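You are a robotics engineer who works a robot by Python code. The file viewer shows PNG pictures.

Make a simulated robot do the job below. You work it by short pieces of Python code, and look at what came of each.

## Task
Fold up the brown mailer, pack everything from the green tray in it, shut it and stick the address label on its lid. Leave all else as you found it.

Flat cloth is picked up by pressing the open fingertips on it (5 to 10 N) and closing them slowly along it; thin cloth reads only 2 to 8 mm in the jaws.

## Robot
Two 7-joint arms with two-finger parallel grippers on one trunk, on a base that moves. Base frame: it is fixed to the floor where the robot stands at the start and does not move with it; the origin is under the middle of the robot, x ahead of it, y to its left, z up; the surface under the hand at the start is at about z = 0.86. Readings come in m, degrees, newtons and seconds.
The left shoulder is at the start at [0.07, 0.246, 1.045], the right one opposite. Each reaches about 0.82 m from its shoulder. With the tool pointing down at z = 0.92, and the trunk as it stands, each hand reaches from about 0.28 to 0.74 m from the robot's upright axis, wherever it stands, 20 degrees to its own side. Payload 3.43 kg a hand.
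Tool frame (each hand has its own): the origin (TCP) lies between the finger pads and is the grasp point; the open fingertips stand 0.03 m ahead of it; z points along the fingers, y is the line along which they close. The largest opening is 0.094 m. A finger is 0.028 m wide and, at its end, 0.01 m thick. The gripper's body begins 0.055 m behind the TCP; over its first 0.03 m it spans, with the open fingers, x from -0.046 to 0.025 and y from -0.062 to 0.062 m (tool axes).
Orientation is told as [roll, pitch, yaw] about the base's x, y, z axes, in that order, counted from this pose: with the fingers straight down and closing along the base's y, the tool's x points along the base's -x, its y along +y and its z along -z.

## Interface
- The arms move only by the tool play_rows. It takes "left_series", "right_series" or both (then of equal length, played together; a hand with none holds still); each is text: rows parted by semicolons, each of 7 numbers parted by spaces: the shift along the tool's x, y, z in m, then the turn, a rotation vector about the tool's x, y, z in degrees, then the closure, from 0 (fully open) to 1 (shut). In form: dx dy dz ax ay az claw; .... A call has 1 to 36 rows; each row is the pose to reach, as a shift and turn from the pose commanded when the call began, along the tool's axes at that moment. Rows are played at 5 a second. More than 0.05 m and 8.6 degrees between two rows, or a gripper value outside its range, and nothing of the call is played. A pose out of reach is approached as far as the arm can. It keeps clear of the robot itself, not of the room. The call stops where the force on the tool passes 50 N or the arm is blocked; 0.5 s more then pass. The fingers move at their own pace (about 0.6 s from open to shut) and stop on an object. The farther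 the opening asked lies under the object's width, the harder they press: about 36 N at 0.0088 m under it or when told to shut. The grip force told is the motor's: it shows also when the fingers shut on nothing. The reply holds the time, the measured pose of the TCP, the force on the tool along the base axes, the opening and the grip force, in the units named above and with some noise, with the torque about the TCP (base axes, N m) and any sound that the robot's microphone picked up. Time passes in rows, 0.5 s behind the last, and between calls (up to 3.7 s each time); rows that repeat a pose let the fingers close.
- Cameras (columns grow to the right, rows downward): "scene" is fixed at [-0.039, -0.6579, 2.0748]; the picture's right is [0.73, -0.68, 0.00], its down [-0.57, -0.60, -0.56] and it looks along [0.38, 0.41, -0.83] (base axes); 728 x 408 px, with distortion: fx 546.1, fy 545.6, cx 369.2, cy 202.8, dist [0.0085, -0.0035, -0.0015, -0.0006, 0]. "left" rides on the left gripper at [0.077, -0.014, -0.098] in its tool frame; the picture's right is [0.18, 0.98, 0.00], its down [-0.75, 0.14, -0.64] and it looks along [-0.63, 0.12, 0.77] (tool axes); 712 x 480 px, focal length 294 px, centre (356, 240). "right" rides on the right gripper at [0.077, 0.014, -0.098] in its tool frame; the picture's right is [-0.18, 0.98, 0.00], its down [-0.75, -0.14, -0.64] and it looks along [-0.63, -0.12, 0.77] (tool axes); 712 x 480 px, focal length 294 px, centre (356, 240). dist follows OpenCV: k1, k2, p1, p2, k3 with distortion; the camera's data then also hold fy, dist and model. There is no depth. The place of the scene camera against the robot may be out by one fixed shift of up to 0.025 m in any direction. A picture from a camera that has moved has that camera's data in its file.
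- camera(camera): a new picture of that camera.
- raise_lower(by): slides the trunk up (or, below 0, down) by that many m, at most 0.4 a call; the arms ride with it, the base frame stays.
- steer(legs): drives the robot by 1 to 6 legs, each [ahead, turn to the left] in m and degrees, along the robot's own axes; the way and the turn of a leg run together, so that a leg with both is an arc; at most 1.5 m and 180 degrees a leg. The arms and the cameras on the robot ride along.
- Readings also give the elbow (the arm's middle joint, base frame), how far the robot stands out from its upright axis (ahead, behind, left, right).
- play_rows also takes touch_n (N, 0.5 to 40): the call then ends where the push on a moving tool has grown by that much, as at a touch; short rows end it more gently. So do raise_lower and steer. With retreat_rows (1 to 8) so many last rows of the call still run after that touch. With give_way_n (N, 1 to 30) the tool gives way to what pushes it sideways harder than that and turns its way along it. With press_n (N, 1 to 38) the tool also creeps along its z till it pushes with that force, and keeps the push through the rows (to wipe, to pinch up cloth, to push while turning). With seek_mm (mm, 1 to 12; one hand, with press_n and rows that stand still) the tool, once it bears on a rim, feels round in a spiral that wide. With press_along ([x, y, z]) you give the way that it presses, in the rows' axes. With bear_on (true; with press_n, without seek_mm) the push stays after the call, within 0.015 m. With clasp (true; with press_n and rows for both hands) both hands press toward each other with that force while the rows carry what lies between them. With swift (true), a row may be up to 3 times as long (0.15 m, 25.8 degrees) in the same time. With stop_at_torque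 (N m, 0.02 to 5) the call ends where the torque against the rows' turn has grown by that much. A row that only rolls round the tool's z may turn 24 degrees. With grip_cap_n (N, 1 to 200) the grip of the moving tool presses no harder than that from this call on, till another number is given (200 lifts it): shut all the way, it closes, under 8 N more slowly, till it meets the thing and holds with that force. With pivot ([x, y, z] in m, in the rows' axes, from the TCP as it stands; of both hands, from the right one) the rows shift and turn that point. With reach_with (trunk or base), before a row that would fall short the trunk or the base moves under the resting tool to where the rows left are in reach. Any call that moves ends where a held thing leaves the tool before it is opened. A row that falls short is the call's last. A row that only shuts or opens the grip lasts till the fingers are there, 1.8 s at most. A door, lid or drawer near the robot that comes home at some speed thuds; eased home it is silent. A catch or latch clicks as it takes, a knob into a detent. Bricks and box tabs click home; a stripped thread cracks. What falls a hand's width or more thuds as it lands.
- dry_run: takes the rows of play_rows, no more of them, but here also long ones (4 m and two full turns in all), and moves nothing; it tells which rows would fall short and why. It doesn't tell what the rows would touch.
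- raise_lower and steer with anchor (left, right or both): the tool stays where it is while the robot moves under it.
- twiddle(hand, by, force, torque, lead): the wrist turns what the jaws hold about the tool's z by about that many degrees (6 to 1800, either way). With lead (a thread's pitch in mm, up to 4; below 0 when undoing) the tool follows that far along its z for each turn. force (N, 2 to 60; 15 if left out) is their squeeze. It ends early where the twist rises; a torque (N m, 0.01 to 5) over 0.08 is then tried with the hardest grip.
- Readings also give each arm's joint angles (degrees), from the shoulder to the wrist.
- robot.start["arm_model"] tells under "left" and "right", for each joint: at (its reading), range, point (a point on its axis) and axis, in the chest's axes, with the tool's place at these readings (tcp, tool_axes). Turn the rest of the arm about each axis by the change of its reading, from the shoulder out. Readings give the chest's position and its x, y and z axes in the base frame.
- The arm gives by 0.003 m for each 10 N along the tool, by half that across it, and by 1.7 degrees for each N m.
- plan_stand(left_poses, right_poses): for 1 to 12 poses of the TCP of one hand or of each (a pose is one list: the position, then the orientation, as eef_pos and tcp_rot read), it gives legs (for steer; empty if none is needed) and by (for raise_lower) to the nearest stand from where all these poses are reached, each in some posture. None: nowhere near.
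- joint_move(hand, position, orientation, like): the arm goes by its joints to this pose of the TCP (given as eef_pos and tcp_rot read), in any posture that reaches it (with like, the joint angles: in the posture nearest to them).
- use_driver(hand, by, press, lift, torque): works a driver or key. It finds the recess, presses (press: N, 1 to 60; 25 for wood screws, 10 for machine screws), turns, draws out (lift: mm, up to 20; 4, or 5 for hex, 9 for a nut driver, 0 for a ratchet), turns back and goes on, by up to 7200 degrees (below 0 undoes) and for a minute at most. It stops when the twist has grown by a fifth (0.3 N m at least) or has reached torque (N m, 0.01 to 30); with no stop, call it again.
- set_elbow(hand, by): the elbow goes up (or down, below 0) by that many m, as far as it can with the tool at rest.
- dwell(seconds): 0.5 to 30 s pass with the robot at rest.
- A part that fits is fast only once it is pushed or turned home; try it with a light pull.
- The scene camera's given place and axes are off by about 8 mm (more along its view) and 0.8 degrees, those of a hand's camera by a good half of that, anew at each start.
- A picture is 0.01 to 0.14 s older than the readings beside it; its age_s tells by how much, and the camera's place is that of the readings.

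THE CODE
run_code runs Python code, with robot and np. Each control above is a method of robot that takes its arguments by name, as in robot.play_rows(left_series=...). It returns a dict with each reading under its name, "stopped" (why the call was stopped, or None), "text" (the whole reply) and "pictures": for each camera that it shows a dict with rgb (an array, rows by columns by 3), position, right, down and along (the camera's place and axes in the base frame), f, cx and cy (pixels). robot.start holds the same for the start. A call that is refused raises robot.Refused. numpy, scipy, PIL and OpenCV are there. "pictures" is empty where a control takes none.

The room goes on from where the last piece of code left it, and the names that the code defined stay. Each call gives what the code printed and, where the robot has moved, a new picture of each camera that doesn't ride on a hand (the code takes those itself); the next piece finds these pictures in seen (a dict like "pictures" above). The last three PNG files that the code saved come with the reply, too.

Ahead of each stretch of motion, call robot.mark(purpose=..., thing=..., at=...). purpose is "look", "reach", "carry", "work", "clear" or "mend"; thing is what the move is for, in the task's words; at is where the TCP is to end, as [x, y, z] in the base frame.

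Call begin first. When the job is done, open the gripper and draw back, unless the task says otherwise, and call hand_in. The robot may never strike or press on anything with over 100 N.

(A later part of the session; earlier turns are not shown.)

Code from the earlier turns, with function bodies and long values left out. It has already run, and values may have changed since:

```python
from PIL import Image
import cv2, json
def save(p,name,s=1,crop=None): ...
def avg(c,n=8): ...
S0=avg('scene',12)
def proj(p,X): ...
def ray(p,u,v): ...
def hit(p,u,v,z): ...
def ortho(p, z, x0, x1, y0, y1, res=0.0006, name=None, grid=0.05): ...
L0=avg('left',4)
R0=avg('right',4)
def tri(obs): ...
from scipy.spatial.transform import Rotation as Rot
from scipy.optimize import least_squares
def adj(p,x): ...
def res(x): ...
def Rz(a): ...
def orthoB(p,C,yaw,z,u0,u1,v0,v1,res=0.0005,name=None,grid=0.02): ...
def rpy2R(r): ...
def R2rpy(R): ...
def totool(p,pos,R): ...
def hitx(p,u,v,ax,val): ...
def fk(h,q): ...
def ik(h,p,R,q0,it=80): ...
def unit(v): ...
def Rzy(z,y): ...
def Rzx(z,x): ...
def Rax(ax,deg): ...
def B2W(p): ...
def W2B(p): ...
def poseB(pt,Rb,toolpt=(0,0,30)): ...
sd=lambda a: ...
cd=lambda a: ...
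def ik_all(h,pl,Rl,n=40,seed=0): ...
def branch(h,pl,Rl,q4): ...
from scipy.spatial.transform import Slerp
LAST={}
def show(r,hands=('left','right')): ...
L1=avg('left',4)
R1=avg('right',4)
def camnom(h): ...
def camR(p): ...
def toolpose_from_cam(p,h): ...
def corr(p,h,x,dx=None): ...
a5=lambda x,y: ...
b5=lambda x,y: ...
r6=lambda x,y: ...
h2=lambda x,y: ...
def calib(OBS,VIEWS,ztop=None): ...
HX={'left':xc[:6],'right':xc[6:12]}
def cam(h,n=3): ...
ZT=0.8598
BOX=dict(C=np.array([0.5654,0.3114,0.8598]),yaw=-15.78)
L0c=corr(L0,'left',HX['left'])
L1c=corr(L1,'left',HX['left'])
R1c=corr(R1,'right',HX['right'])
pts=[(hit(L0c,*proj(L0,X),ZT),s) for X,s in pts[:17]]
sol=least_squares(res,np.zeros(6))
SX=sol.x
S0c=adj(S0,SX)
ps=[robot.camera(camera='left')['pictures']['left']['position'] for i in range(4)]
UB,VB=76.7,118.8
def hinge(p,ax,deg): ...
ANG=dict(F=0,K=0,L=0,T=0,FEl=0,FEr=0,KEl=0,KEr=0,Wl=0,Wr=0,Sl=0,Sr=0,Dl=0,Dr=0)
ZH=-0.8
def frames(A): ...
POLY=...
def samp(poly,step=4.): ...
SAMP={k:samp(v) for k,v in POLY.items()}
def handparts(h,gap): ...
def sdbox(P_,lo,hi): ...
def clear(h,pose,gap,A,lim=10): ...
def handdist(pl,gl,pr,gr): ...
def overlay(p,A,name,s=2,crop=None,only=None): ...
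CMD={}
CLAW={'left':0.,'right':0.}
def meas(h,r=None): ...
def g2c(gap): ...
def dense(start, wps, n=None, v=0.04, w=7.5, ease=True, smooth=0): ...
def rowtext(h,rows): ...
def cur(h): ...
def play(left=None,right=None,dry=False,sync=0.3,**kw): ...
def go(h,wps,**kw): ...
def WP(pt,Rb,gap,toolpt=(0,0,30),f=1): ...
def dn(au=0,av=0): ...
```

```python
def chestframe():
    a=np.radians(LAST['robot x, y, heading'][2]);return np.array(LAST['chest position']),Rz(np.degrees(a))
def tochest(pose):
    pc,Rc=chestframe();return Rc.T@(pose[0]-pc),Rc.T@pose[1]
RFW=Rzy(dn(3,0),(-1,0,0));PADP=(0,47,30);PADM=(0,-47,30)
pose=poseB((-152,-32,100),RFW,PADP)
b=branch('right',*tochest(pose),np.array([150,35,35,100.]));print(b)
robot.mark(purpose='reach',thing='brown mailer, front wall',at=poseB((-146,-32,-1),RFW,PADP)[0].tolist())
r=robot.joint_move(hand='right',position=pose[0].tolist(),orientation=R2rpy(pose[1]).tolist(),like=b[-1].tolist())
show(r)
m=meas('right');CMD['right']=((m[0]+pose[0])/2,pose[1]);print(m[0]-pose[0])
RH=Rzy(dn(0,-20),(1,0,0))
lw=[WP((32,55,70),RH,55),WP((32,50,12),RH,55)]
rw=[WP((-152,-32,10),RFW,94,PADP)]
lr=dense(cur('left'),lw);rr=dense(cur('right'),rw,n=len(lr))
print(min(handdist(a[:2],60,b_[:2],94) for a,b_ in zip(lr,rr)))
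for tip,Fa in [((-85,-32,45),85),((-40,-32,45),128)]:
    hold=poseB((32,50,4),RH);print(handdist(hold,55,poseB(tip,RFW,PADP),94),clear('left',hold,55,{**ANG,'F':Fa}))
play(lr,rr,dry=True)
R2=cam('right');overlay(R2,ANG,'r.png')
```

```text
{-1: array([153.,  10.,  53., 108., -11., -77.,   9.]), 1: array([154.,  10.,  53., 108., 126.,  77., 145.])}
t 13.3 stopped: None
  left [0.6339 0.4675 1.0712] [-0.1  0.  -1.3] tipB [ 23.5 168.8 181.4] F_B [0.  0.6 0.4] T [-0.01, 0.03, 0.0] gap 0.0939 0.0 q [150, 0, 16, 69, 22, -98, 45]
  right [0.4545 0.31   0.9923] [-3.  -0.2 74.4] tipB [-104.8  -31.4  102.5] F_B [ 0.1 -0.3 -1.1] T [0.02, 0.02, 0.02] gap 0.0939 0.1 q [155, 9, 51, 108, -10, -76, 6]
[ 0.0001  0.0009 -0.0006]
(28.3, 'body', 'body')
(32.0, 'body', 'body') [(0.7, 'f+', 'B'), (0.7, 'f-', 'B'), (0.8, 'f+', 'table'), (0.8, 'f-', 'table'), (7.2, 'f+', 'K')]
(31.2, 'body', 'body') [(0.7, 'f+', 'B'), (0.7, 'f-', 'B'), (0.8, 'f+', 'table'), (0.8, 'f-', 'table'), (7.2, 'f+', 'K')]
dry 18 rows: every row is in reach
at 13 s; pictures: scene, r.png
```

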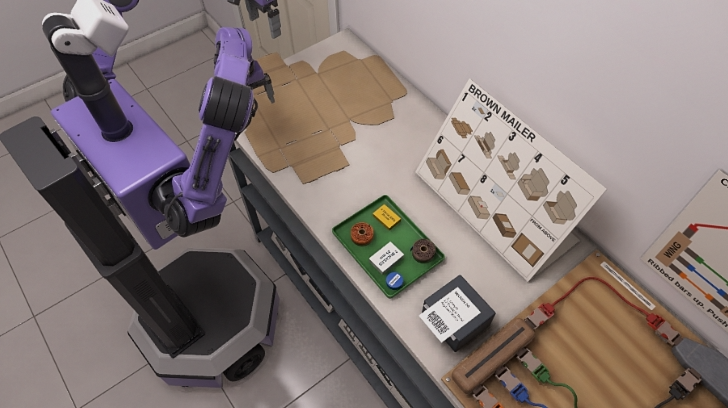

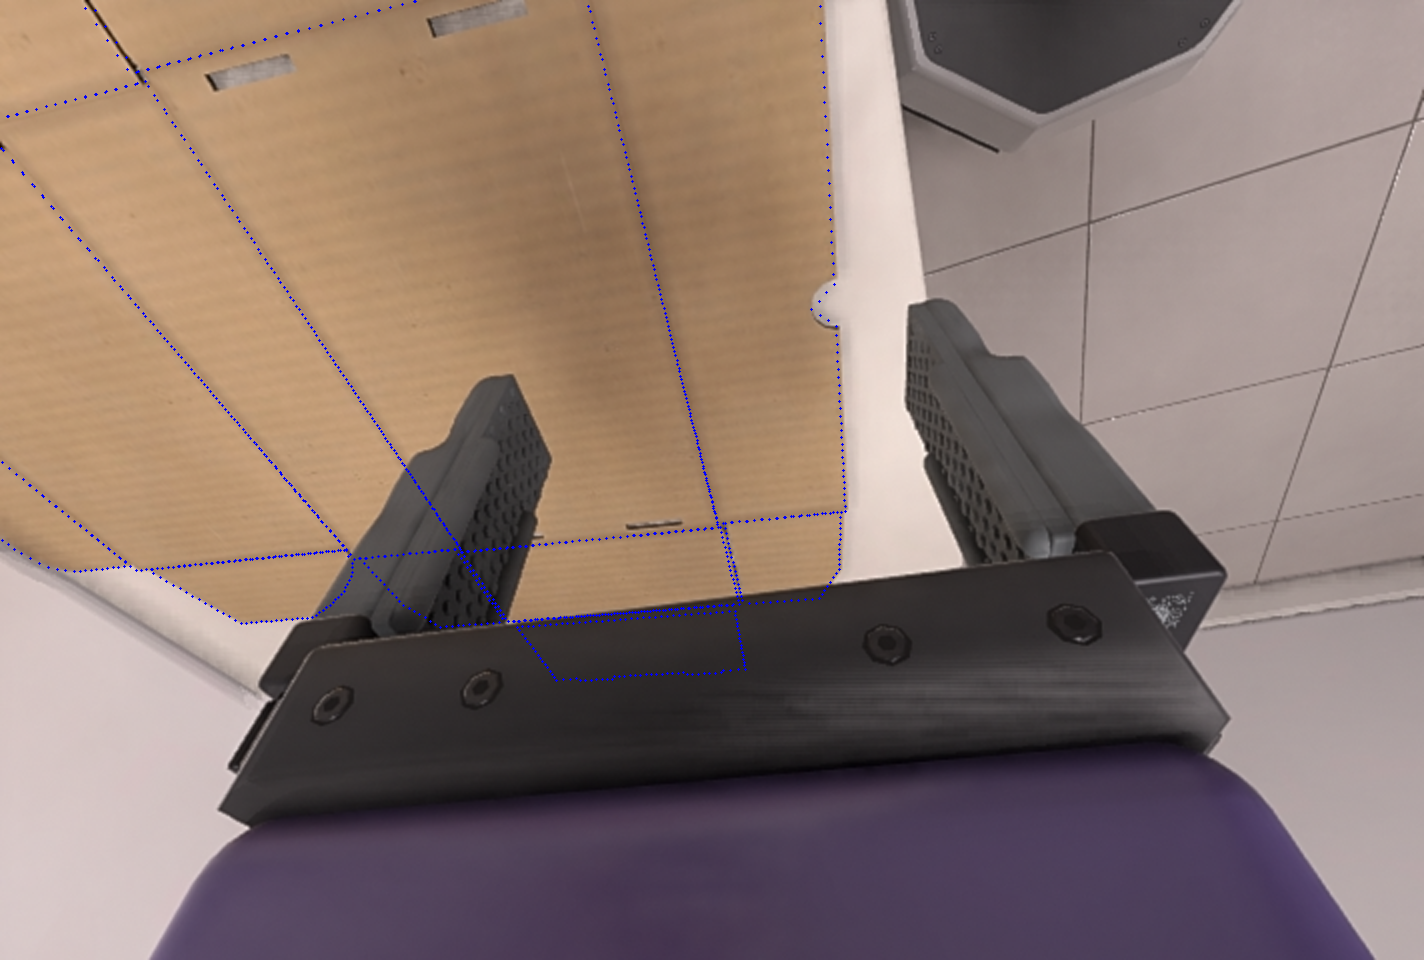

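```python
robot.mark(purpose='reach',thing='brown mailer',at=poseB((32,50,4),RH)[0].tolist())
play(lr,rr)
def along(h,dB): return (CMD[h][1].T@Rz(BOX['yaw'])@unit(dB)).round(4).tolist()
def hold(h,N,n=8,dB=(0,0,-1)):
    return play(**{h:[cur(h)]*n},press_n=N,press_along=along(h,dB),bear_on=True)
r=hold('left',20,10)
print(r['text'])
```

```text
t 17.5 stopped: None
  >> left joints allow a turn about the tool's z of: [180.0, -230.0]
  >> right joints allow a turn about the tool's z of: [110.0, -250.0]
  left [0.6122 0.362  0.899 ] [   0.   -20.1 -105.5] tipB [31.3 51.1 11. ] F_B [-0.6  0.2  0.6] T [0.0, 0.0, 0.0] gap 0.0552 0.0 q [126, 16, 43, 82, -7, -69, -53]
  right [0.4559 0.3095 0.9014] [-3.  -0.2 74.4] tipB [-103.3  -31.5   11.6] F_B [-0.6  0.8  0.7] T [0.0, -0.01, -0.01] gap 0.0939 0.0 q [148, 4, 47, 113, -21, -60, 6]
  err left [-0.8  0.8 -1.4] [-0.08  0.04  0.3 ]
  err right [ 0.5  0.6 -1. ] [ 0.2  -0.03  0.2 ]
t 19.7 stopped: None
  >> left joints allow a turn about the tool's z of: [170.0, -230.0]
  left [0.6137 0.3597 0.8946] [   0.2  -20.1 -105.5] tipB [33.5 49.3  6.6] F_B [ 0.3  0.9 20.1] T [0.14, 0.22, -0.03] gap 0.0552 0.1 q [125, 16, 43, 81, -7, -68, -54]
  right [0.4539 0.3081 0.9024] [-3.1 -0.2 74.4] tipB [-104.8  -33.4   12.6] F_B [-0.4 -0.   0.6] T [-0.02, -0.03, 0.03] gap 0.0939 0.1 q [148, 4, 47, 113, -21, -59, 6]
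time: 19.7
left_eef_pos: [0.6137, 0.3597, 0.8946]
left_tcp_rot: [0.2, -20.1, -105.5]
left_ft_force: [0.5, 0.8, 20.1]
left_mean force: [0.54, 0.45, 16.34]
left_still pressing with: 20
left_wrist_torque: [0.14, 0.22, -0.03]
left_finger_gap: 0.0552
left_grasp_force: 0.1
left_joint angles: [124.9, 15.6, 42.9, 81.1, -7.4, -68.5, -53.8]
left_elbow: [0.3885, 0.6194, 1.1919]
right_eef_pos: [0.4539, 0.3081, 0.9024]
right_tcp_rot: [-3.1, -0.2, 74.4]
right_ft_force: [-0.4, 0.1, 0.6]
right_mean force: [0.0, 0.04, -0.12]
right_wrist_torque: [-0.02, -0.03, 0.03]
right_finger_gap: 0.0939
right_grasp_force: 0.1
right_joint angles: [147.9, 3.9, 47.0, 112.6, -20.9, -59.4, 5.8]
right_elbow: [0.3006, 0.0736, 1.2818]
left joints allow a turn about the tool's z of: [170.0, -230.0]
trunk travel left (down, up): [-0.625, 0.215]
robot x, y, heading: [0.0622, 0.3227, -1.2]
stands out: [0.625, 0.272, 0.382, 0.318]
chest position: [0.0627, 0.3242, 1.0458]
chest axes: [[0.9997, -0.0226, 0.0021], [0.0226, 0.9997, 0.0001], [-0.0021, 0.0, 1.0]]
at 20 s; pictures: scene
```

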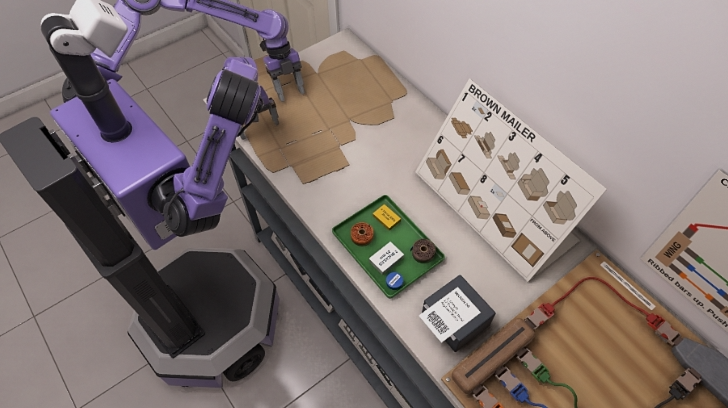

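```python
BOX['C'][2]=0.8612
_show=show
def show(r,hands=('left','right')):
    LAST.update({k:v for k,v in r.items() if k!='pictures'})
    print('t',r.get('time'),'stopped:',r.get('stopped'))
    known=('time','trunk','robot x','stands','chest','left joints','right joints')+tuple(h+k for h in ('left','right') for k in ('_eef','_tcp','_ft','_wrist','_finger','_grasp','_joint','_elbow'))
    for line in r['text'].split('\n'):
        if not line.startswith(known): print('  >>',line)
    for h in hands:
        p=np.array(r[h+'_eef_pos']);R=rpy2R(r[h+'_tcp_rot']);f=np.array(r[h+'_ft_force'])
        print(' ',h,'tipB',np.round(W2B(p+0.03*R[:,2]),1),np.array(r[h+'_tcp_rot']),'F_B',np.round(Rz(BOX['yaw']).T@f,1),'T',r[h+'_wrist_torque'],'gap',r[h+'_finger_gap'],r[h+'_grasp_force'],'q',np.round(r[h+'_joint angles']).astype(int).tolist())
def steps(h,dB,ds):
    p,R,c=cur(h);d=Rz(BOX['yaw'])@unit(dB)
    return [(p+d*s/1000,R,c) for s in np.cumsum(ds)]
def ptB(h,tp,pose=None):
    p,R=(pose or CMD[h])[:2];return W2B(p+R@(np.array(tp,float)/1000))
CMD['right']=meas('right');print(ptB('right',PADP))
robot.mark(purpose='reach',thing='brown mailer, front wall',at=poseB((-146,-32,-1),RFW,PADP)[0].tolist())
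r=play(right=steps('right',(0,0,-1),[3,2.5,1.5]+[0.7]*12),touch_n=2)
print(ptB('right',PADP))
save(cam('left'),'l.png',2);save(cam('right'),'r.png',2)
```

```text
[-152.9954  -32.8459    8.055 ]
t 22.1 stopped: stopped in row 10 (right hand): the force on the tool changed by as much as was asked; the commanded pose now lies on the row's line, as far along as the tool got
  >> left_still pressing with: 20
  >> stopped in row 10 (right hand): the force on the tool changed by as much as was asked; the commanded pose now lies on the row's line, as far along as the tool got
  left tipB [33.5 49.3  5.2] [   0.2  -20.1 -105.5] F_B [-0.2  1.1 18.7] T [0.1, 0.17, -0.07] gap 0.0552 0.0 q [125, 16, 43, 81, -7, -68, -54]
  right tipB [-106.5  -32.9    1.8] [-3.1 -0.2 74.5] F_B [0.4 0.  1.4] T [-0.01, 0.02, 0.01] gap 0.0938 0.1 q [147, 3, 46, 113, -22, -58, 6]
[-153.9027  -32.9927   -0.9843]
at 22 s; pictures: scene, l.png, r.png
```

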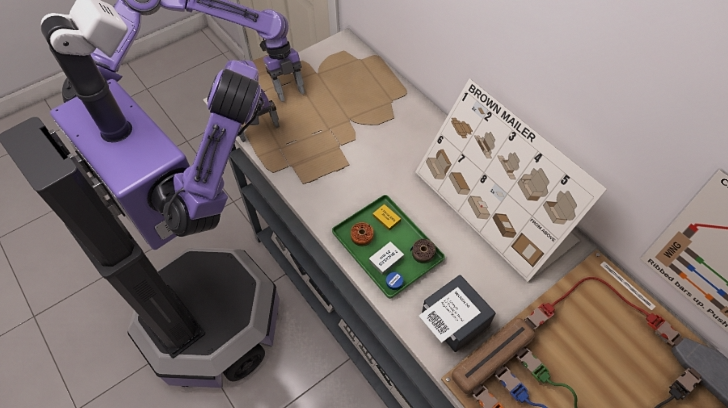

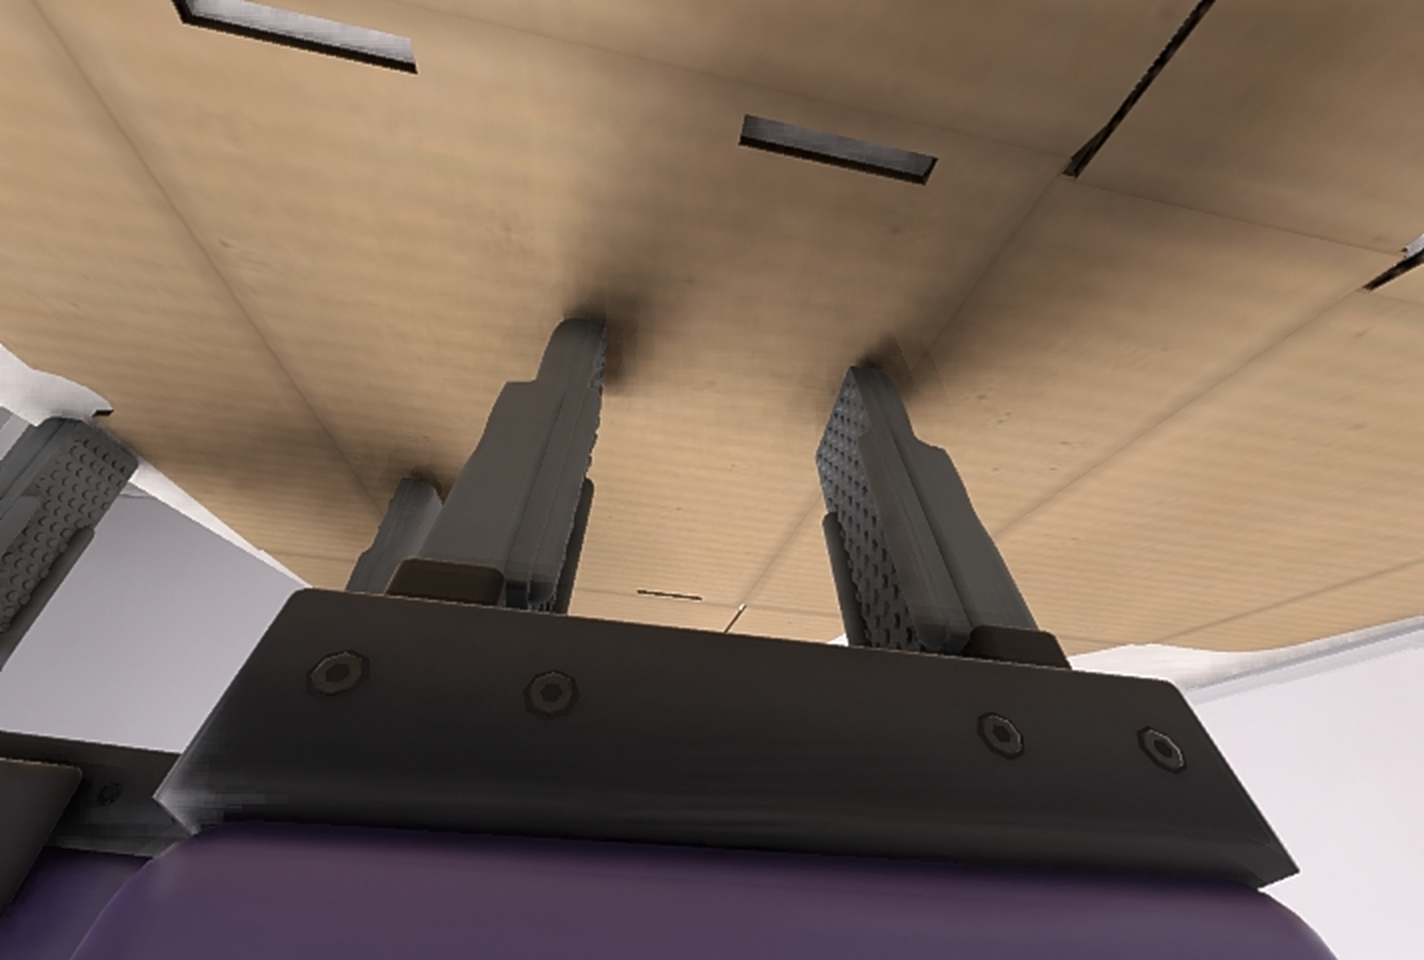

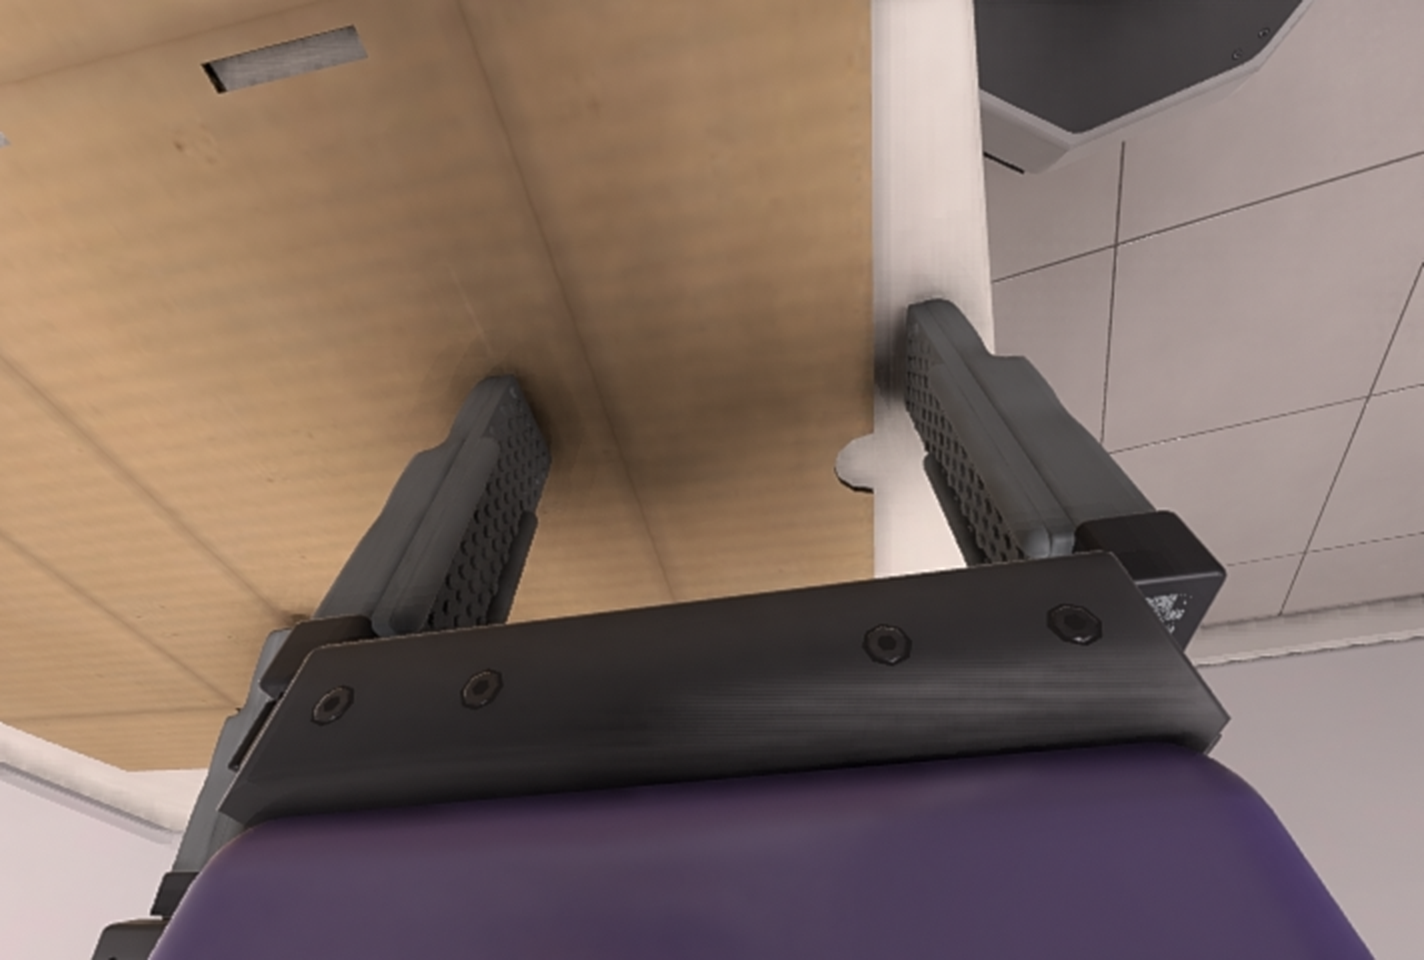

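```python
r=play(right=steps('right',(1,0,0),[2.5,2,1]+[0.7]*9),touch_n=4.5)
print(ptB('right',PADP))
R3=cam('right');overlay(R3,ANG,'r.png')
```

```text
t 24.7 stopped: stopped in row 10 (right hand): the force on the tool changed by as much as was asked; the commanded pose now lies on the row's line, as far along as the tool got
  >> left_still pressing with: 20
  >> stopped in row 10 (right hand): the force on the tool changed by as much as was asked; the commanded pose now lies on the row's line, as far along as the tool got
  left tipB [33.5 49.3  5.2] [   0.2  -20.1 -105.5] F_B [-0.3  0.3 19. ] T [0.15, 0.2, -0.02] gap 0.0552 0.2 q [125, 16, 43, 81, -7, -68, -54]
  right tipB [-98.3 -32.6   2.7] [-3.1 -0.2 74.3] F_B [-0.3  0.1  0.4] T [0.02, 0.03, -0.02] gap 0.0939 0.0 q [146, 3, 46, 112, -22, -58, 5]
[-145.7636  -32.8383   -1.1449]
at 25 s; pictures: scene, r.png
```

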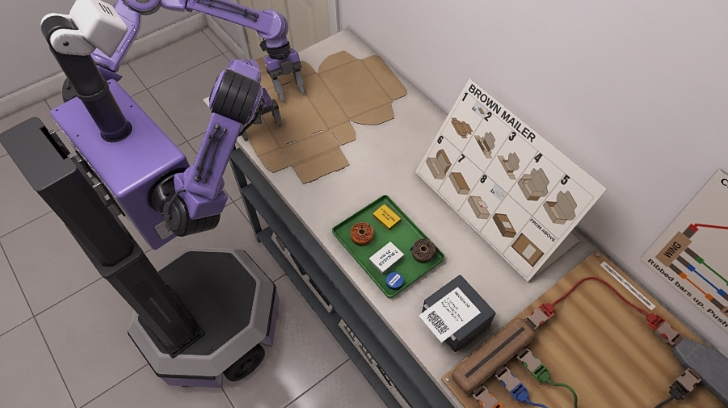

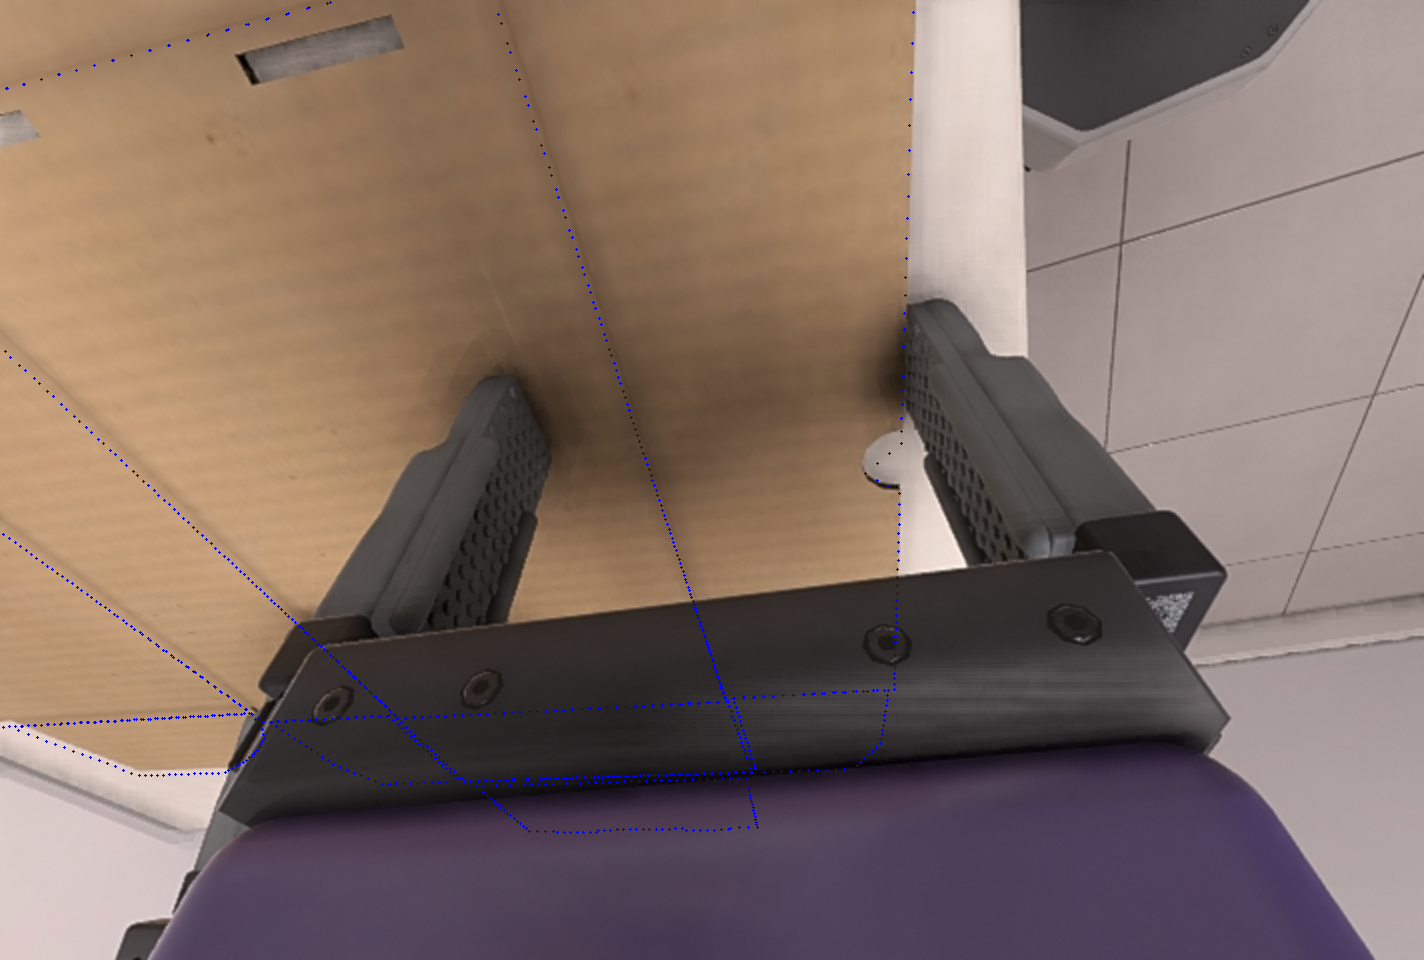

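```python
e0=ptB('right',PADP);print(e0)
Rr=69.0;hu=e0[0]+Rr;hz=e0[2]
def fw(th,r,tilt): 
    return WP((hu-r*cd(th),e0[1],hz+r*sd(th)),Rzy(dn(tilt,0),(-1,0,0)),94,PADP)[:3]
rows=[fw(0,68.2,3),fw(0,67.6,3),fw(1.5,67.5,3),fw(4,67.5,3.5),fw(8,67.4,4.5),fw(13,67.3,6),fw(19,67.2,7.5),fw(25,67.1,9),fw(30,67,10)]
robot.mark(purpose='work',thing='brown mailer, front wall',at=poseB((-45,-32,45),RFW,PADP)[0].tolist())
r=play(right=rows,sync=0)
overlay(cam('right'),{**ANG,'F':30},'r.png');overlay(cam('left'),{**ANG,'F':30},'l.png')
```

```text
[-145.7636  -32.8383   -1.1449]
t 27.6 stopped: None
  >> left_still pressing with: 20
  left tipB [33.5 49.3  5.2] [   0.2  -20.1 -105.5] F_B [-0.7  0.2 19.5] T [0.13, 0.16, 0.01] gap 0.0552 0.1 q [125, 16, 43, 81, -7, -68, -54]
  right tipB [-86.4 -31.4  40.1] [-9.9  0.  74.2] F_B [ 0.1 -0.3 -0.2] T [-0.01, -0.02, 0.0] gap 0.0939 0.1 q [154, 3, 47, 113, -22, -60, 7]
  err right [ 1.7  1.  -0.7] [-0.03  0.09 -0.02]
at 28 s; pictures: scene, r.png, l.png
```

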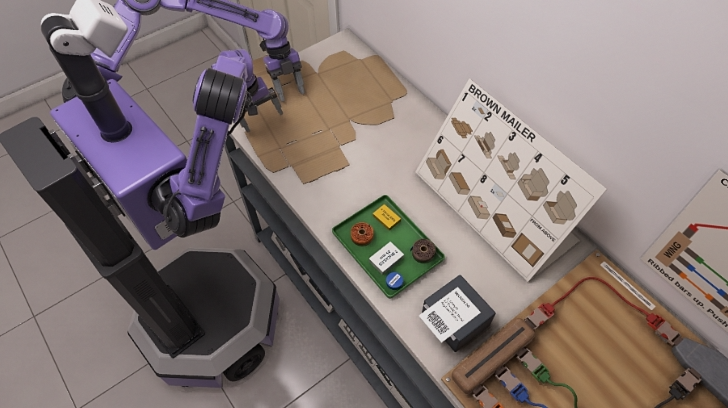

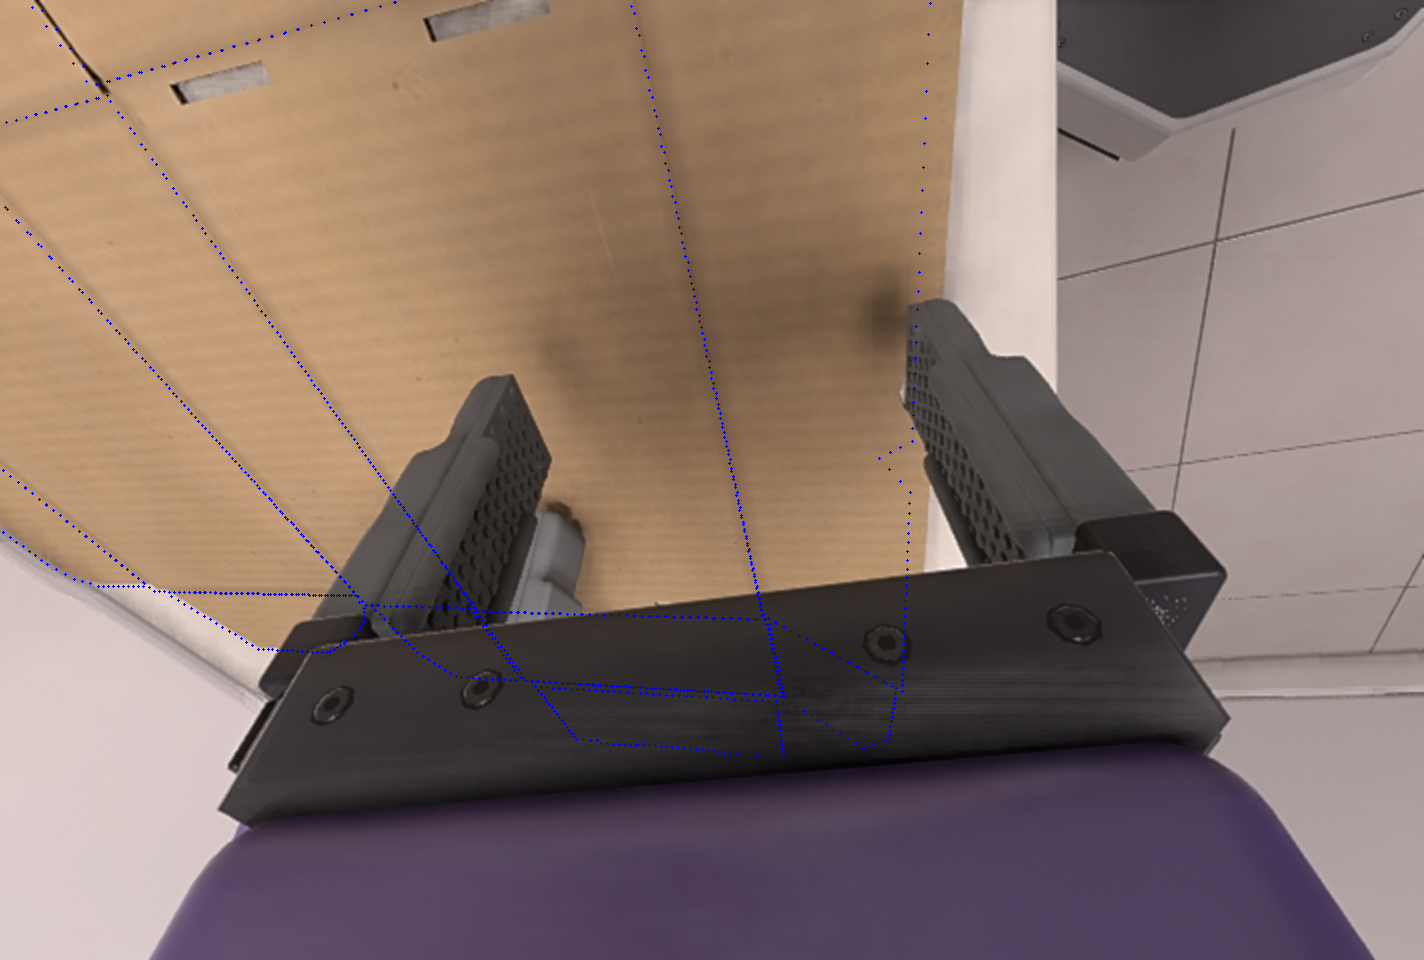

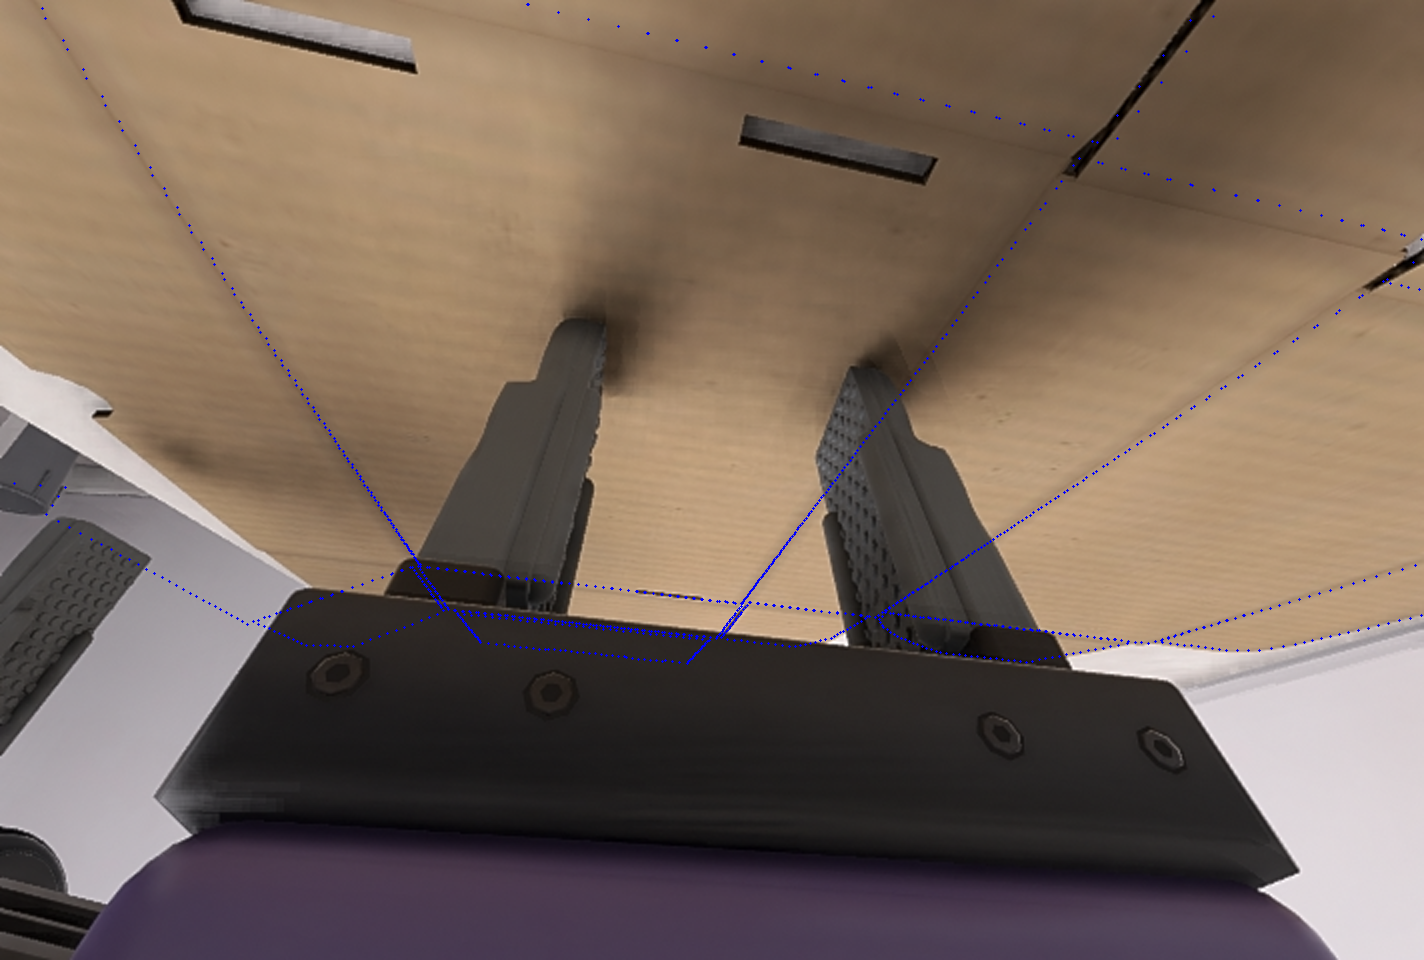

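```python
ZTAB=0.8597
E1=[hit(L1c,757/2,325/2,ZTAB),hit(L1c,662/2,598/2,ZTAB),hit(L0c,440+724/5,1228/5,ZTAB),hit(L0c,440+553/5,1388/5,ZTAB),hit(S0c,200+22/7,30+488/7,ZTAB)]
E2=[hit(R2,888/2,5/2,ZTAB),hit(R2,926/2,290/2,ZTAB),hit(R2,966/2,562/2,ZTAB),hit(R3,1021/2,5/2,ZTAB),hit(R3,1028/2,350/2,ZTAB)]
print(np.array(E1),np.array(E2))
TY=-5.5;print([(Rz(TY).T@e)[1].round(4) for e in E1],[(Rz(TY).T@e)[0].round(4) for e in E2])
TL=np.mean([(Rz(TY).T@e)[1] for e in E1[:4]]);TF=np.mean([(Rz(TY).T@e)[0] for e in E2])
print('now d,c',(Rz(TY).T@BOX['C'])[0]-TF,TL-(Rz(TY).T@BOX['C'])[1])
BOX0=dict(C=BOX['C'].copy(),yaw=BOX['yaw'])
Cn=Rz(TY)@np.array([TF+0.112,TL-0.123,0]);Cn[2]=BOX['C'][2];BOX1=dict(C=Cn,yaw=TY+6)
print(BOX1)
def track(h,poses,q0):
    q=np.array(q0,float);out=[]
    for p in poses:
        q,e=ik(h,*tochest(p[:2]),q,100);out.append((np.round(q).astype(int).tolist(),round(e*1000,1)))
    return out
BOX.update(BOX1)
def fork(th,r=163,vt=114,gap=20,lead=0):
    Rk=Rax((0,-1,0),th)
    return WP(np.array([UB,vt,ZH])+Rk@np.array([r,0,0]),Rax((0,-1,0),th+lead)@Rzx((0,-1,0),(1,0,0)),gap)
RS1=Rzy(dn(38,0),(-1,0,0))
RL_=Rzy(dn(0,-20),(1,0,0))
path=dense(WP((32,50,6),RL_,55)[:3],[WP((100,150,70),Rzy(dn(0,-50),(1,0,0.3)),50),fork(0,vt=190,gap=50),fork(0)]+[fork(t) for t in range(10,131,10)])
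for p,t in zip(path[::2],track('left',path,LAST['left_joint angles'])[::2]): print(np.round(W2B(p[0])),t)
hp=poseB((-8,-70,6),RS1)
for t in (110,120,130): print(t,clear('right',hp,0,{**ANG,'K':t}),clear('left',fork(t)[:2],20,{**ANG,'K':t}))
print(track('right',[hp],LAST['right_joint angles']))
BOX.update(BOX0)
print(handdist(CMD['left'],55,poseB((-8,-70,6),RS1),0))
```

```text
[[0.6978 0.5023 0.8597]
 [0.9427 0.4766 0.8597]
 [0.6962 0.5006 0.8597]
 [0.7631 0.4935 0.8597]
 [0.4101 0.5314 0.8597]] [[0.3814 0.2676 0.8597]
 [0.3915 0.3597 0.8597]
 [0.4077 0.5274 0.8597]
 [0.3822 0.2621 0.8597]
 [0.3896 0.3285 0.8597]]
[np.float64(0.5669), np.float64(0.5648), np.float64(0.565), np.float64(0.5644), np.float64(0.5683)] [np.float64(0.354), np.float64(0.3552), np.float64(0.3553), np.float64(0.3553), np.float64(0.3563)]
now d,c 0.1777338671646127 0.2011084251176773
{'C': array([0.5075, 0.3954, 0.8612]), 'yaw': 0.5}
[36. 67. 37.] ([144, 34, 29, 110, -17, -54, -47], np.float64(0.0))
[ 63. 112.  60.] ([140, 49, 32, 104, -12, -61, -61], np.float64(0.1))
[ 94. 164.  85.] ([132, 58, 39, 91, 1, -75, -75], np.float64(0.1))
[120. 180.  76.] ([122, 60, 46, 84, 7, -75, -94], np.float64(0.0))
[145. 188.  60.] ([112, 59, 52, 77, 13, -76, -114], np.float64(0.0))
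[169. 196.  45.] ([100, 55, 60, 66, 23, -82, -132], np.float64(0.0))
[194. 205.  29.] ([89, 47, 67, 49, 34, -95, -144], np.float64(0.1))
[218. 213.  13.] ([77, 29, 76, 13, 52, -123, -144], np.float64(7.5))
[240. 210.  -1.] ([77, 28, 59, 14, 72, -123, -158], np.float64(39.9))
[239. 144.   7.] ([81, 23, 44, 19, 82, -117, -166], np.float64(21.3))
[232. 144.  48.] ([81, 20, 44, 11, 88, -124, -171], np.float64(6.6))
[214. 144.  87.] ([80, 16, 50, 3, 92, -136, -170], np.float64(38.0))
[186. 144. 119.] ([79, 10, 59, 3, 100, -156, -164], np.float64(122.7))
[152. 144. 143.] ([87, 9, 96, 3, 73, -163, -166], np.float64(135.9))
[112. 144. 158.] ([90, 13, 105, 3, 73, -163, -169], np.float64(157.2))
[ 70. 144. 162.] ([88, 21, 118, 3, 74, -163, -171], np.float64(213.3))
[ 28. 144. 154.] ([16, 77, 146, 114, -4, -74, -171], np.float64(480.5))
[-11. 144. 136.] ([16, 85, 146, 116, 6, -70, -171], np.float64(548.9))
[-28. 144. 124.] ([18, 87, 146, 116, 9, -69, -171], np.float64(573.7))
110 [(1.0, 'f+', 'B'), (1.4, 'f+', 'table'), (6.8, 'f-', 'B'), (7.6, 'f-', 'table')] [(8.0, 'F+', 'Wl'), (8.0, 'F-', 'Wl'), (10.0, 'f+', 'Wl')]
120 [(1.0, 'f+', 'B'), (1.4, 'f+', 'table'), (6.8, 'f-', 'B'), (7.6, 'f-', 'table')] [(8.0, 'F+', 'Wl'), (8.0, 'F-', 'Wl'), (10.0, 'f+', 'Wl')]
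130 [(-5.4, 'body', 'L'), (1.0, 'f+', 'B'), (1.4, 'f+', 'table'), (3.2, 'body2', 'L'), (6.3, 'body2', 'Wr'), (6.8, 'f-', 'B'), (7.6, 'f-', 'table'), (8.2, 'body2', 'T')] [(8.0, 'F+', 'Wl'), (8.0, 'F-', 'Wl'), (10.0, 'f+', 'Wl'), (10.0, 'f-', 'Wl')]
[([168, -19, 45, 125, -70, -26, 33], np.float64(0.1))]
(59.4, 'body', 'body')
at 28 s; pictures: none, as the robot has not moved
```

```python
Cn=Rz(TY)@np.array([TF+0.102,TL-0.122,0]);Cn[2]=BOX['C'][2];BOX1=dict(C=Cn,yaw=TY+6)
BOX.update(BOX1);print(BOX1)
def fork(th,r=158,vt=114,gap=30,lead=22,gam=15,dn_=0):
    Rk=Rax((0,-1,0),th)
    z=Rk@np.array([sd(gam),-cd(gam),0]);Rb=Rzx(z,Rk@np.array([-1,0,0]));Rb=Rax(z,lead)@Rb
    return WP(np.array([UB,vt,ZH])+Rk@np.array([r+(114-vt)*np.tan(np.radians(gam)),0,dn_]),Rb,gap)
ths=list(range(0,131,10))
fp=[fork(t,gam=15-t*0.2) for t in ths]
ap=[WP((40,70,40),Rzy(dn(0,-25),(1,0.2,0)),50),WP((150,185,55),Rzy(unit((0.25,-0.75,-0.6)),(0.5,0.5,-0.5)),40),fork(0,vt=190),fork(0)]
path=dense(WP((32,50,6),RL_,55)[:3],ap)
for p,t in list(zip(path,track('left',path,LAST['left_joint angles'])))[::2]: print(np.round(W2B(p[0])),t,[c for c in clear('left',p[:2],94*(1-p[2]),ANG,6) if c[2]!='table'][:3])
q=t[0]
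for th,p,t in zip(ths,fp,track('left',fp,q)): print(th,t,[c for c in clear('left',p[:2],30,{**ANG,'K':th},12) if c[2]!='table'][:4])
RS1=Rzy(dn(38,15),(-1,0,0));hp=poseB((-12,-70,8),RS1)
for t in (120,130): print(t,clear('right',hp,0,{**ANG,'K':t}))
print(track('right',[hp],LAST['right_joint angles']))
BOX.update(BOX0)
hp0=poseB((-12,-70,8),RS1)
print(handdist(CMD['left'],55,hp0,0))
play(right=[hp0+(1,),hp+(1,)],dry=True)
play(left=[a[:3] for a in ap]+[f[:3] for f in fp],dry=True)
```

```text
{'C': array([0.4976, 0.3974, 0.8612]), 'yaw': 0.5}
[33. 64. 40.] ([146, 34, 28, 113, -16, -53, -44], np.float64(0.1)) []
[46. 90. 68.] ([149, 40, 25, 110, -9, -58, -39], np.float64(0.0)) []
[ 74. 124.  69.] ([147, 46, 23, 105, -4, -59, -38], np.float64(0.0)) []
[101. 157.  71.] ([144, 51, 22, 99, 2, -60, -35], np.float64(0.0)) []
[128. 190.  72.] ([141, 54, 22, 93, 9, -60, -32], np.float64(0.0)) []
[153. 209.  61.] ([131, 57, 27, 85, 19, -64, -31], np.float64(0.0)) []
[174. 213.  37.] ([113, 55, 37, 73, 36, -74, -33], np.float64(0.0)) []
[196. 217.  12.] ([96, 50, 47, 58, 54, -88, -29], np.float64(0.0)) []
[217. 181.  -1.] ([88, 43, 51, 51, 62, -90, -28], np.float64(0.0)) []
[227. 143.  -1.] ([88, 40, 52, 52, 62, -85, -30], np.float64(0.1)) []
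0 ([88, 40, 52, 52, 62, -85, -30], np.float64(0.0)) [(6.4, 'F+', 'Wl'), (6.4, 'F-', 'Wl'), (6.7, 'cam', 'KEl'), (8.7, 'f+', 'Wl')]
10 ([89, 41, 54, 52, 62, -88, -36], np.float64(0.0)) [(6.4, 'F+', 'Wl'), (6.4, 'F-', 'Wl'), (8.7, 'f+', 'Wl'), (8.7, 'f-', 'Wl')]
20 ([91, 42, 55, 54, 61, -90, -43], np.float64(0.0)) [(6.4, 'F+', 'Wl'), (6.4, 'F-', 'Wl'), (8.7, 'f+', 'Wl'), (8.7, 'f-', 'Wl')]
30 ([94, 44, 56, 57, 59, -91, -50], np.float64(0.0)) [(6.4, 'F+', 'Wl'), (6.4, 'F-', 'Wl'), (8.7, 'f+', 'Wl'), (8.7, 'f-', 'Wl')]
40 ([98, 47, 57, 61, 56, -92, -58], np.float64(0.0)) [(6.4, 'F+', 'Wl'), (6.4, 'F-', 'Wl'), (8.7, 'f+', 'Wl'), (8.7, 'f-', 'Wl')]
50 ([101, 51, 57, 67, 53, -91, -66], np.float64(0.0)) [(6.4, 'F-', 'Wl'), (6.5, 'F+', 'Wl'), (8.7, 'f+', 'Wl'), (8.7, 'f-', 'Wl')]
60 ([105, 55, 56, 74, 49, -89, -75], np.float64(0.0)) [(6.4, 'F+', 'Wl'), (6.4, 'F-', 'Wl'), (8.7, 'f+', 'Wl'), (8.7, 'f-', 'Wl')]
70 ([109, 60, 56, 81, 44, -86, -83], np.float64(0.0)) [(6.4, 'F-', 'Wl'), (6.5, 'F+', 'Wl'), (8.7, 'f+', 'Wl'), (8.7, 'f-', 'Wl')]
80 ([113, 65, 56, 88, 38, -83, -91], np.float64(0.0)) [(6.4, 'F-', 'Wl'), (6.5, 'F+', 'Wl'), (8.7, 'f-', 'Wl'), (8.8, 'f+', 'Wl')]
90 ([117, 71, 55, 96, 31, -79, -99], np.float64(0.0)) [(6.4, 'F+', 'Wl'), (6.4, 'F-', 'Wl'), (8.7, 'f-', 'Wl'), (8.8, 'f+', 'Wl')]
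100 ([120, 77, 55, 103, 24, -75, -107], np.float64(0.0)) [(6.4, 'F+', 'Wl'), (6.4, 'F-', 'Wl'), (8.7, 'f+', 'Wl'), (8.7, 'f-', 'Wl')]
110 ([121, 84, 55, 111, 16, -71, -114], np.float64(0.0)) [(6.4, 'F+', 'Wl'), (6.4, 'F-', 'Wl'), (8.7, 'f+', 'Wl'), (8.7, 'f-', 'Wl')]
120 ([122, 92, 55, 118, 8, -67, -121], np.float64(0.0)) [(6.4, 'F+', 'Wl'), (6.5, 'F-', 'Wl'), (8.7, 'f+', 'Wl'), (8.7, 'f-', 'Wl')]
130 ([122, 99, 55, 125, 1, -64, -130], np.float64(0.0)) [(6.4, 'F+', 'Wl'), (6.4, 'F-', 'Wl'), (8.7, 'f+', 'Wl'), (8.7, 'f-', 'Wl')]
120 [(0.2, 'f+', 'table'), (0.6, 'f+', 'B'), (5.3, 'f-', 'B'), (6.0, 'f-', 'table')]
130 [(-8.5, 'body', 'L'), (-2.1, 'body', 'Wr'), (-1.4, 'body2', 'L'), (-0.4, 'body2', 'T'), (0.2, 'f+', 'table'), (0.6, 'f+', 'B'), (5.2, 'body2', 'Wr'), (5.3, 'f-', 'B'), (6.0, 'f-', 'table'), (6.5, 'wrist', 'T'), (8.7, 'wrist', 'L')]
[([168, -12, 42, 133, -113, -18, 75], np.float64(0.0))]
(83.6, 'body', 'body')
dry 2 rows: every row is in reach
dry 18 rows: every row is in reach
at 28 s; pictures: scene
```

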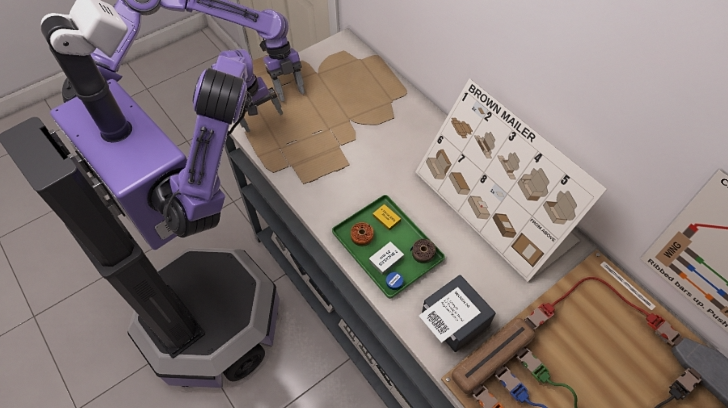

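```python
CMD['right']=((meas('right')[0]+CMD['right'][0])/2,CMD['right'][1])
RS1=Rzy(dn(38,3),(-1,0,0))
robot.mark(purpose='reach',thing='brown mailer',at=poseB((-12,-70,6),RS1)[0].tolist())
rows=dense(cur('right'),[WP((-35,-62,32),Rzy(dn(30,2),(-1,0,0)),10),WP((-12,-70,12),RS1,0)])
print(min(handdist(CMD['left'],55,p[:2],94*(1-p[2])) for p in rows),[clear('right',p[:2],94*(1-p[2]),ANG,5) for p in rows])
play(right=rows)
r=hold('right',12,9)
```

```text
(35.9, 'body', 'body') [[], [], [], [], [], [], []]
t 29.4 stopped: None
  >> left_still pressing with: 20
  left tipB [33.5 49.3  5.2] [   0.2  -20.1 -105.5] F_B [ 1.   1.4 19.3] T [0.16, 0.16, 0.02] gap 0.0552 0.0 q [125, 16, 43, 81, -7, -68, -54]
  right tipB [-11.  -70.   12.8] [-37.7  -2.6  74.3] F_B [-0.2 -0.2 -0.6] T [0.0, 0.01, 0.0] gap 0.0001 26.2 q [163, -11, 36, 125, -69, -33, 39]
  err right [ 0.5 -0.1  0.3] [-0.29  0.36  0.08]
t 31.4 stopped: None
  >> left_mean force: [2.22, 0.09, 19.95]
  >> left_still pressing with: 20
  >> right_mean force: [0.25, 0.25, 8.47]
  >> right_still pressing with: 12
  left tipB [33.5 49.3  5.2] [   0.2  -20.1 -105.5] F_B [ 2.3  1.2 20.4] T [0.14, 0.2, 0.01] gap 0.0552 0.0 q [125, 16, 43, 81, -7, -68, -54]
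  right tipB [-11.3 -70.8   6.6] [-38.6  -3.   74.5] F_B [ 0.8  0.2 10.4] T [-0.1, -0.11, -0.01] gap 0.0001 26.3 q [163, -14, 35, 126, -72, -31, 43]
at 31 s; pictures: scene
```

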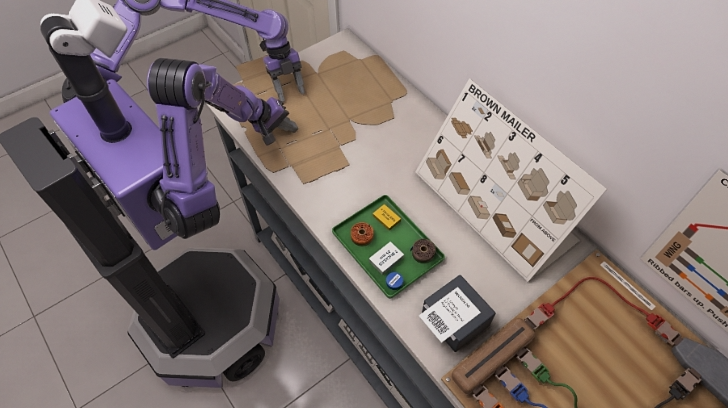

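```python
def rigid(h,B0,B1,n,dz=0):
    p,R,c=cur(h);out=[]
    for i in range(1,n+1):
        s=0.5-0.5*np.cos(np.pi*i/n);dR=Rz((B1['yaw']-B0['yaw'])*s);C=B0['C']+(B1['C']-B0['C'])*s
        out.append((C+dR@(p-B0['C'])+np.array([0,0,dz*min(1,i/2)]),dR@R,c))
    return out
lr=rigid('left',BOX0,BOX1,11,0.002);rr=rigid('right',BOX0,BOX1,11)
play(lr,rr,dry=True)
robot.mark(purpose='carry',thing='brown mailer',at=lr[-1][0].tolist())
BOX.update(dict(C=BOX1['C'].copy(),yaw=BOX1['yaw']))
r=play(lr,rr,sync=0)
S1=cam('scene');overlay(S1,ANG,'s.png',5,(150,20,430,220));Lc=cam('left');overlay(Lc,ANG,'l.png');Rc=cam('right');overlay(Rc,ANG,'r.png')
```

```text
dry 11 rows: every row is in reach
t 33.5 stopped: stopped in row 9 (right hand): the force on the tool passed its limit at 82 N (the readings are from after the stop); the commanded pose is now the measured one
  >> stops so far: 1, the hardest at 82 N
  >> stopped in row 9 (right hand): the force on the tool passed its limit at 82 N (the readings are from after the stop); the commanded pose is now the measured one
  left tipB [63.5 16.4  7. ] [  0.1 -20.3 -94.5] F_B [0.1 1.8 3.3] T [0.13, 0.16, -0.08] gap 0.0552 0.5 q [138, 27, 34, 103, -13, -56, -48]
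  right tipB [   7.7 -101.7    7.3] [-38.7  -2.2  84.6] F_B [-1.2  0.7  4.1] T [-0.04, 0.05, -0.02] gap 0.0001 25.8 q [157, -5, 46, 128, -80, -44, 47]
at 34 s; hardest force stop 82 N; pictures: scene, s.png, l.png, r.png
```

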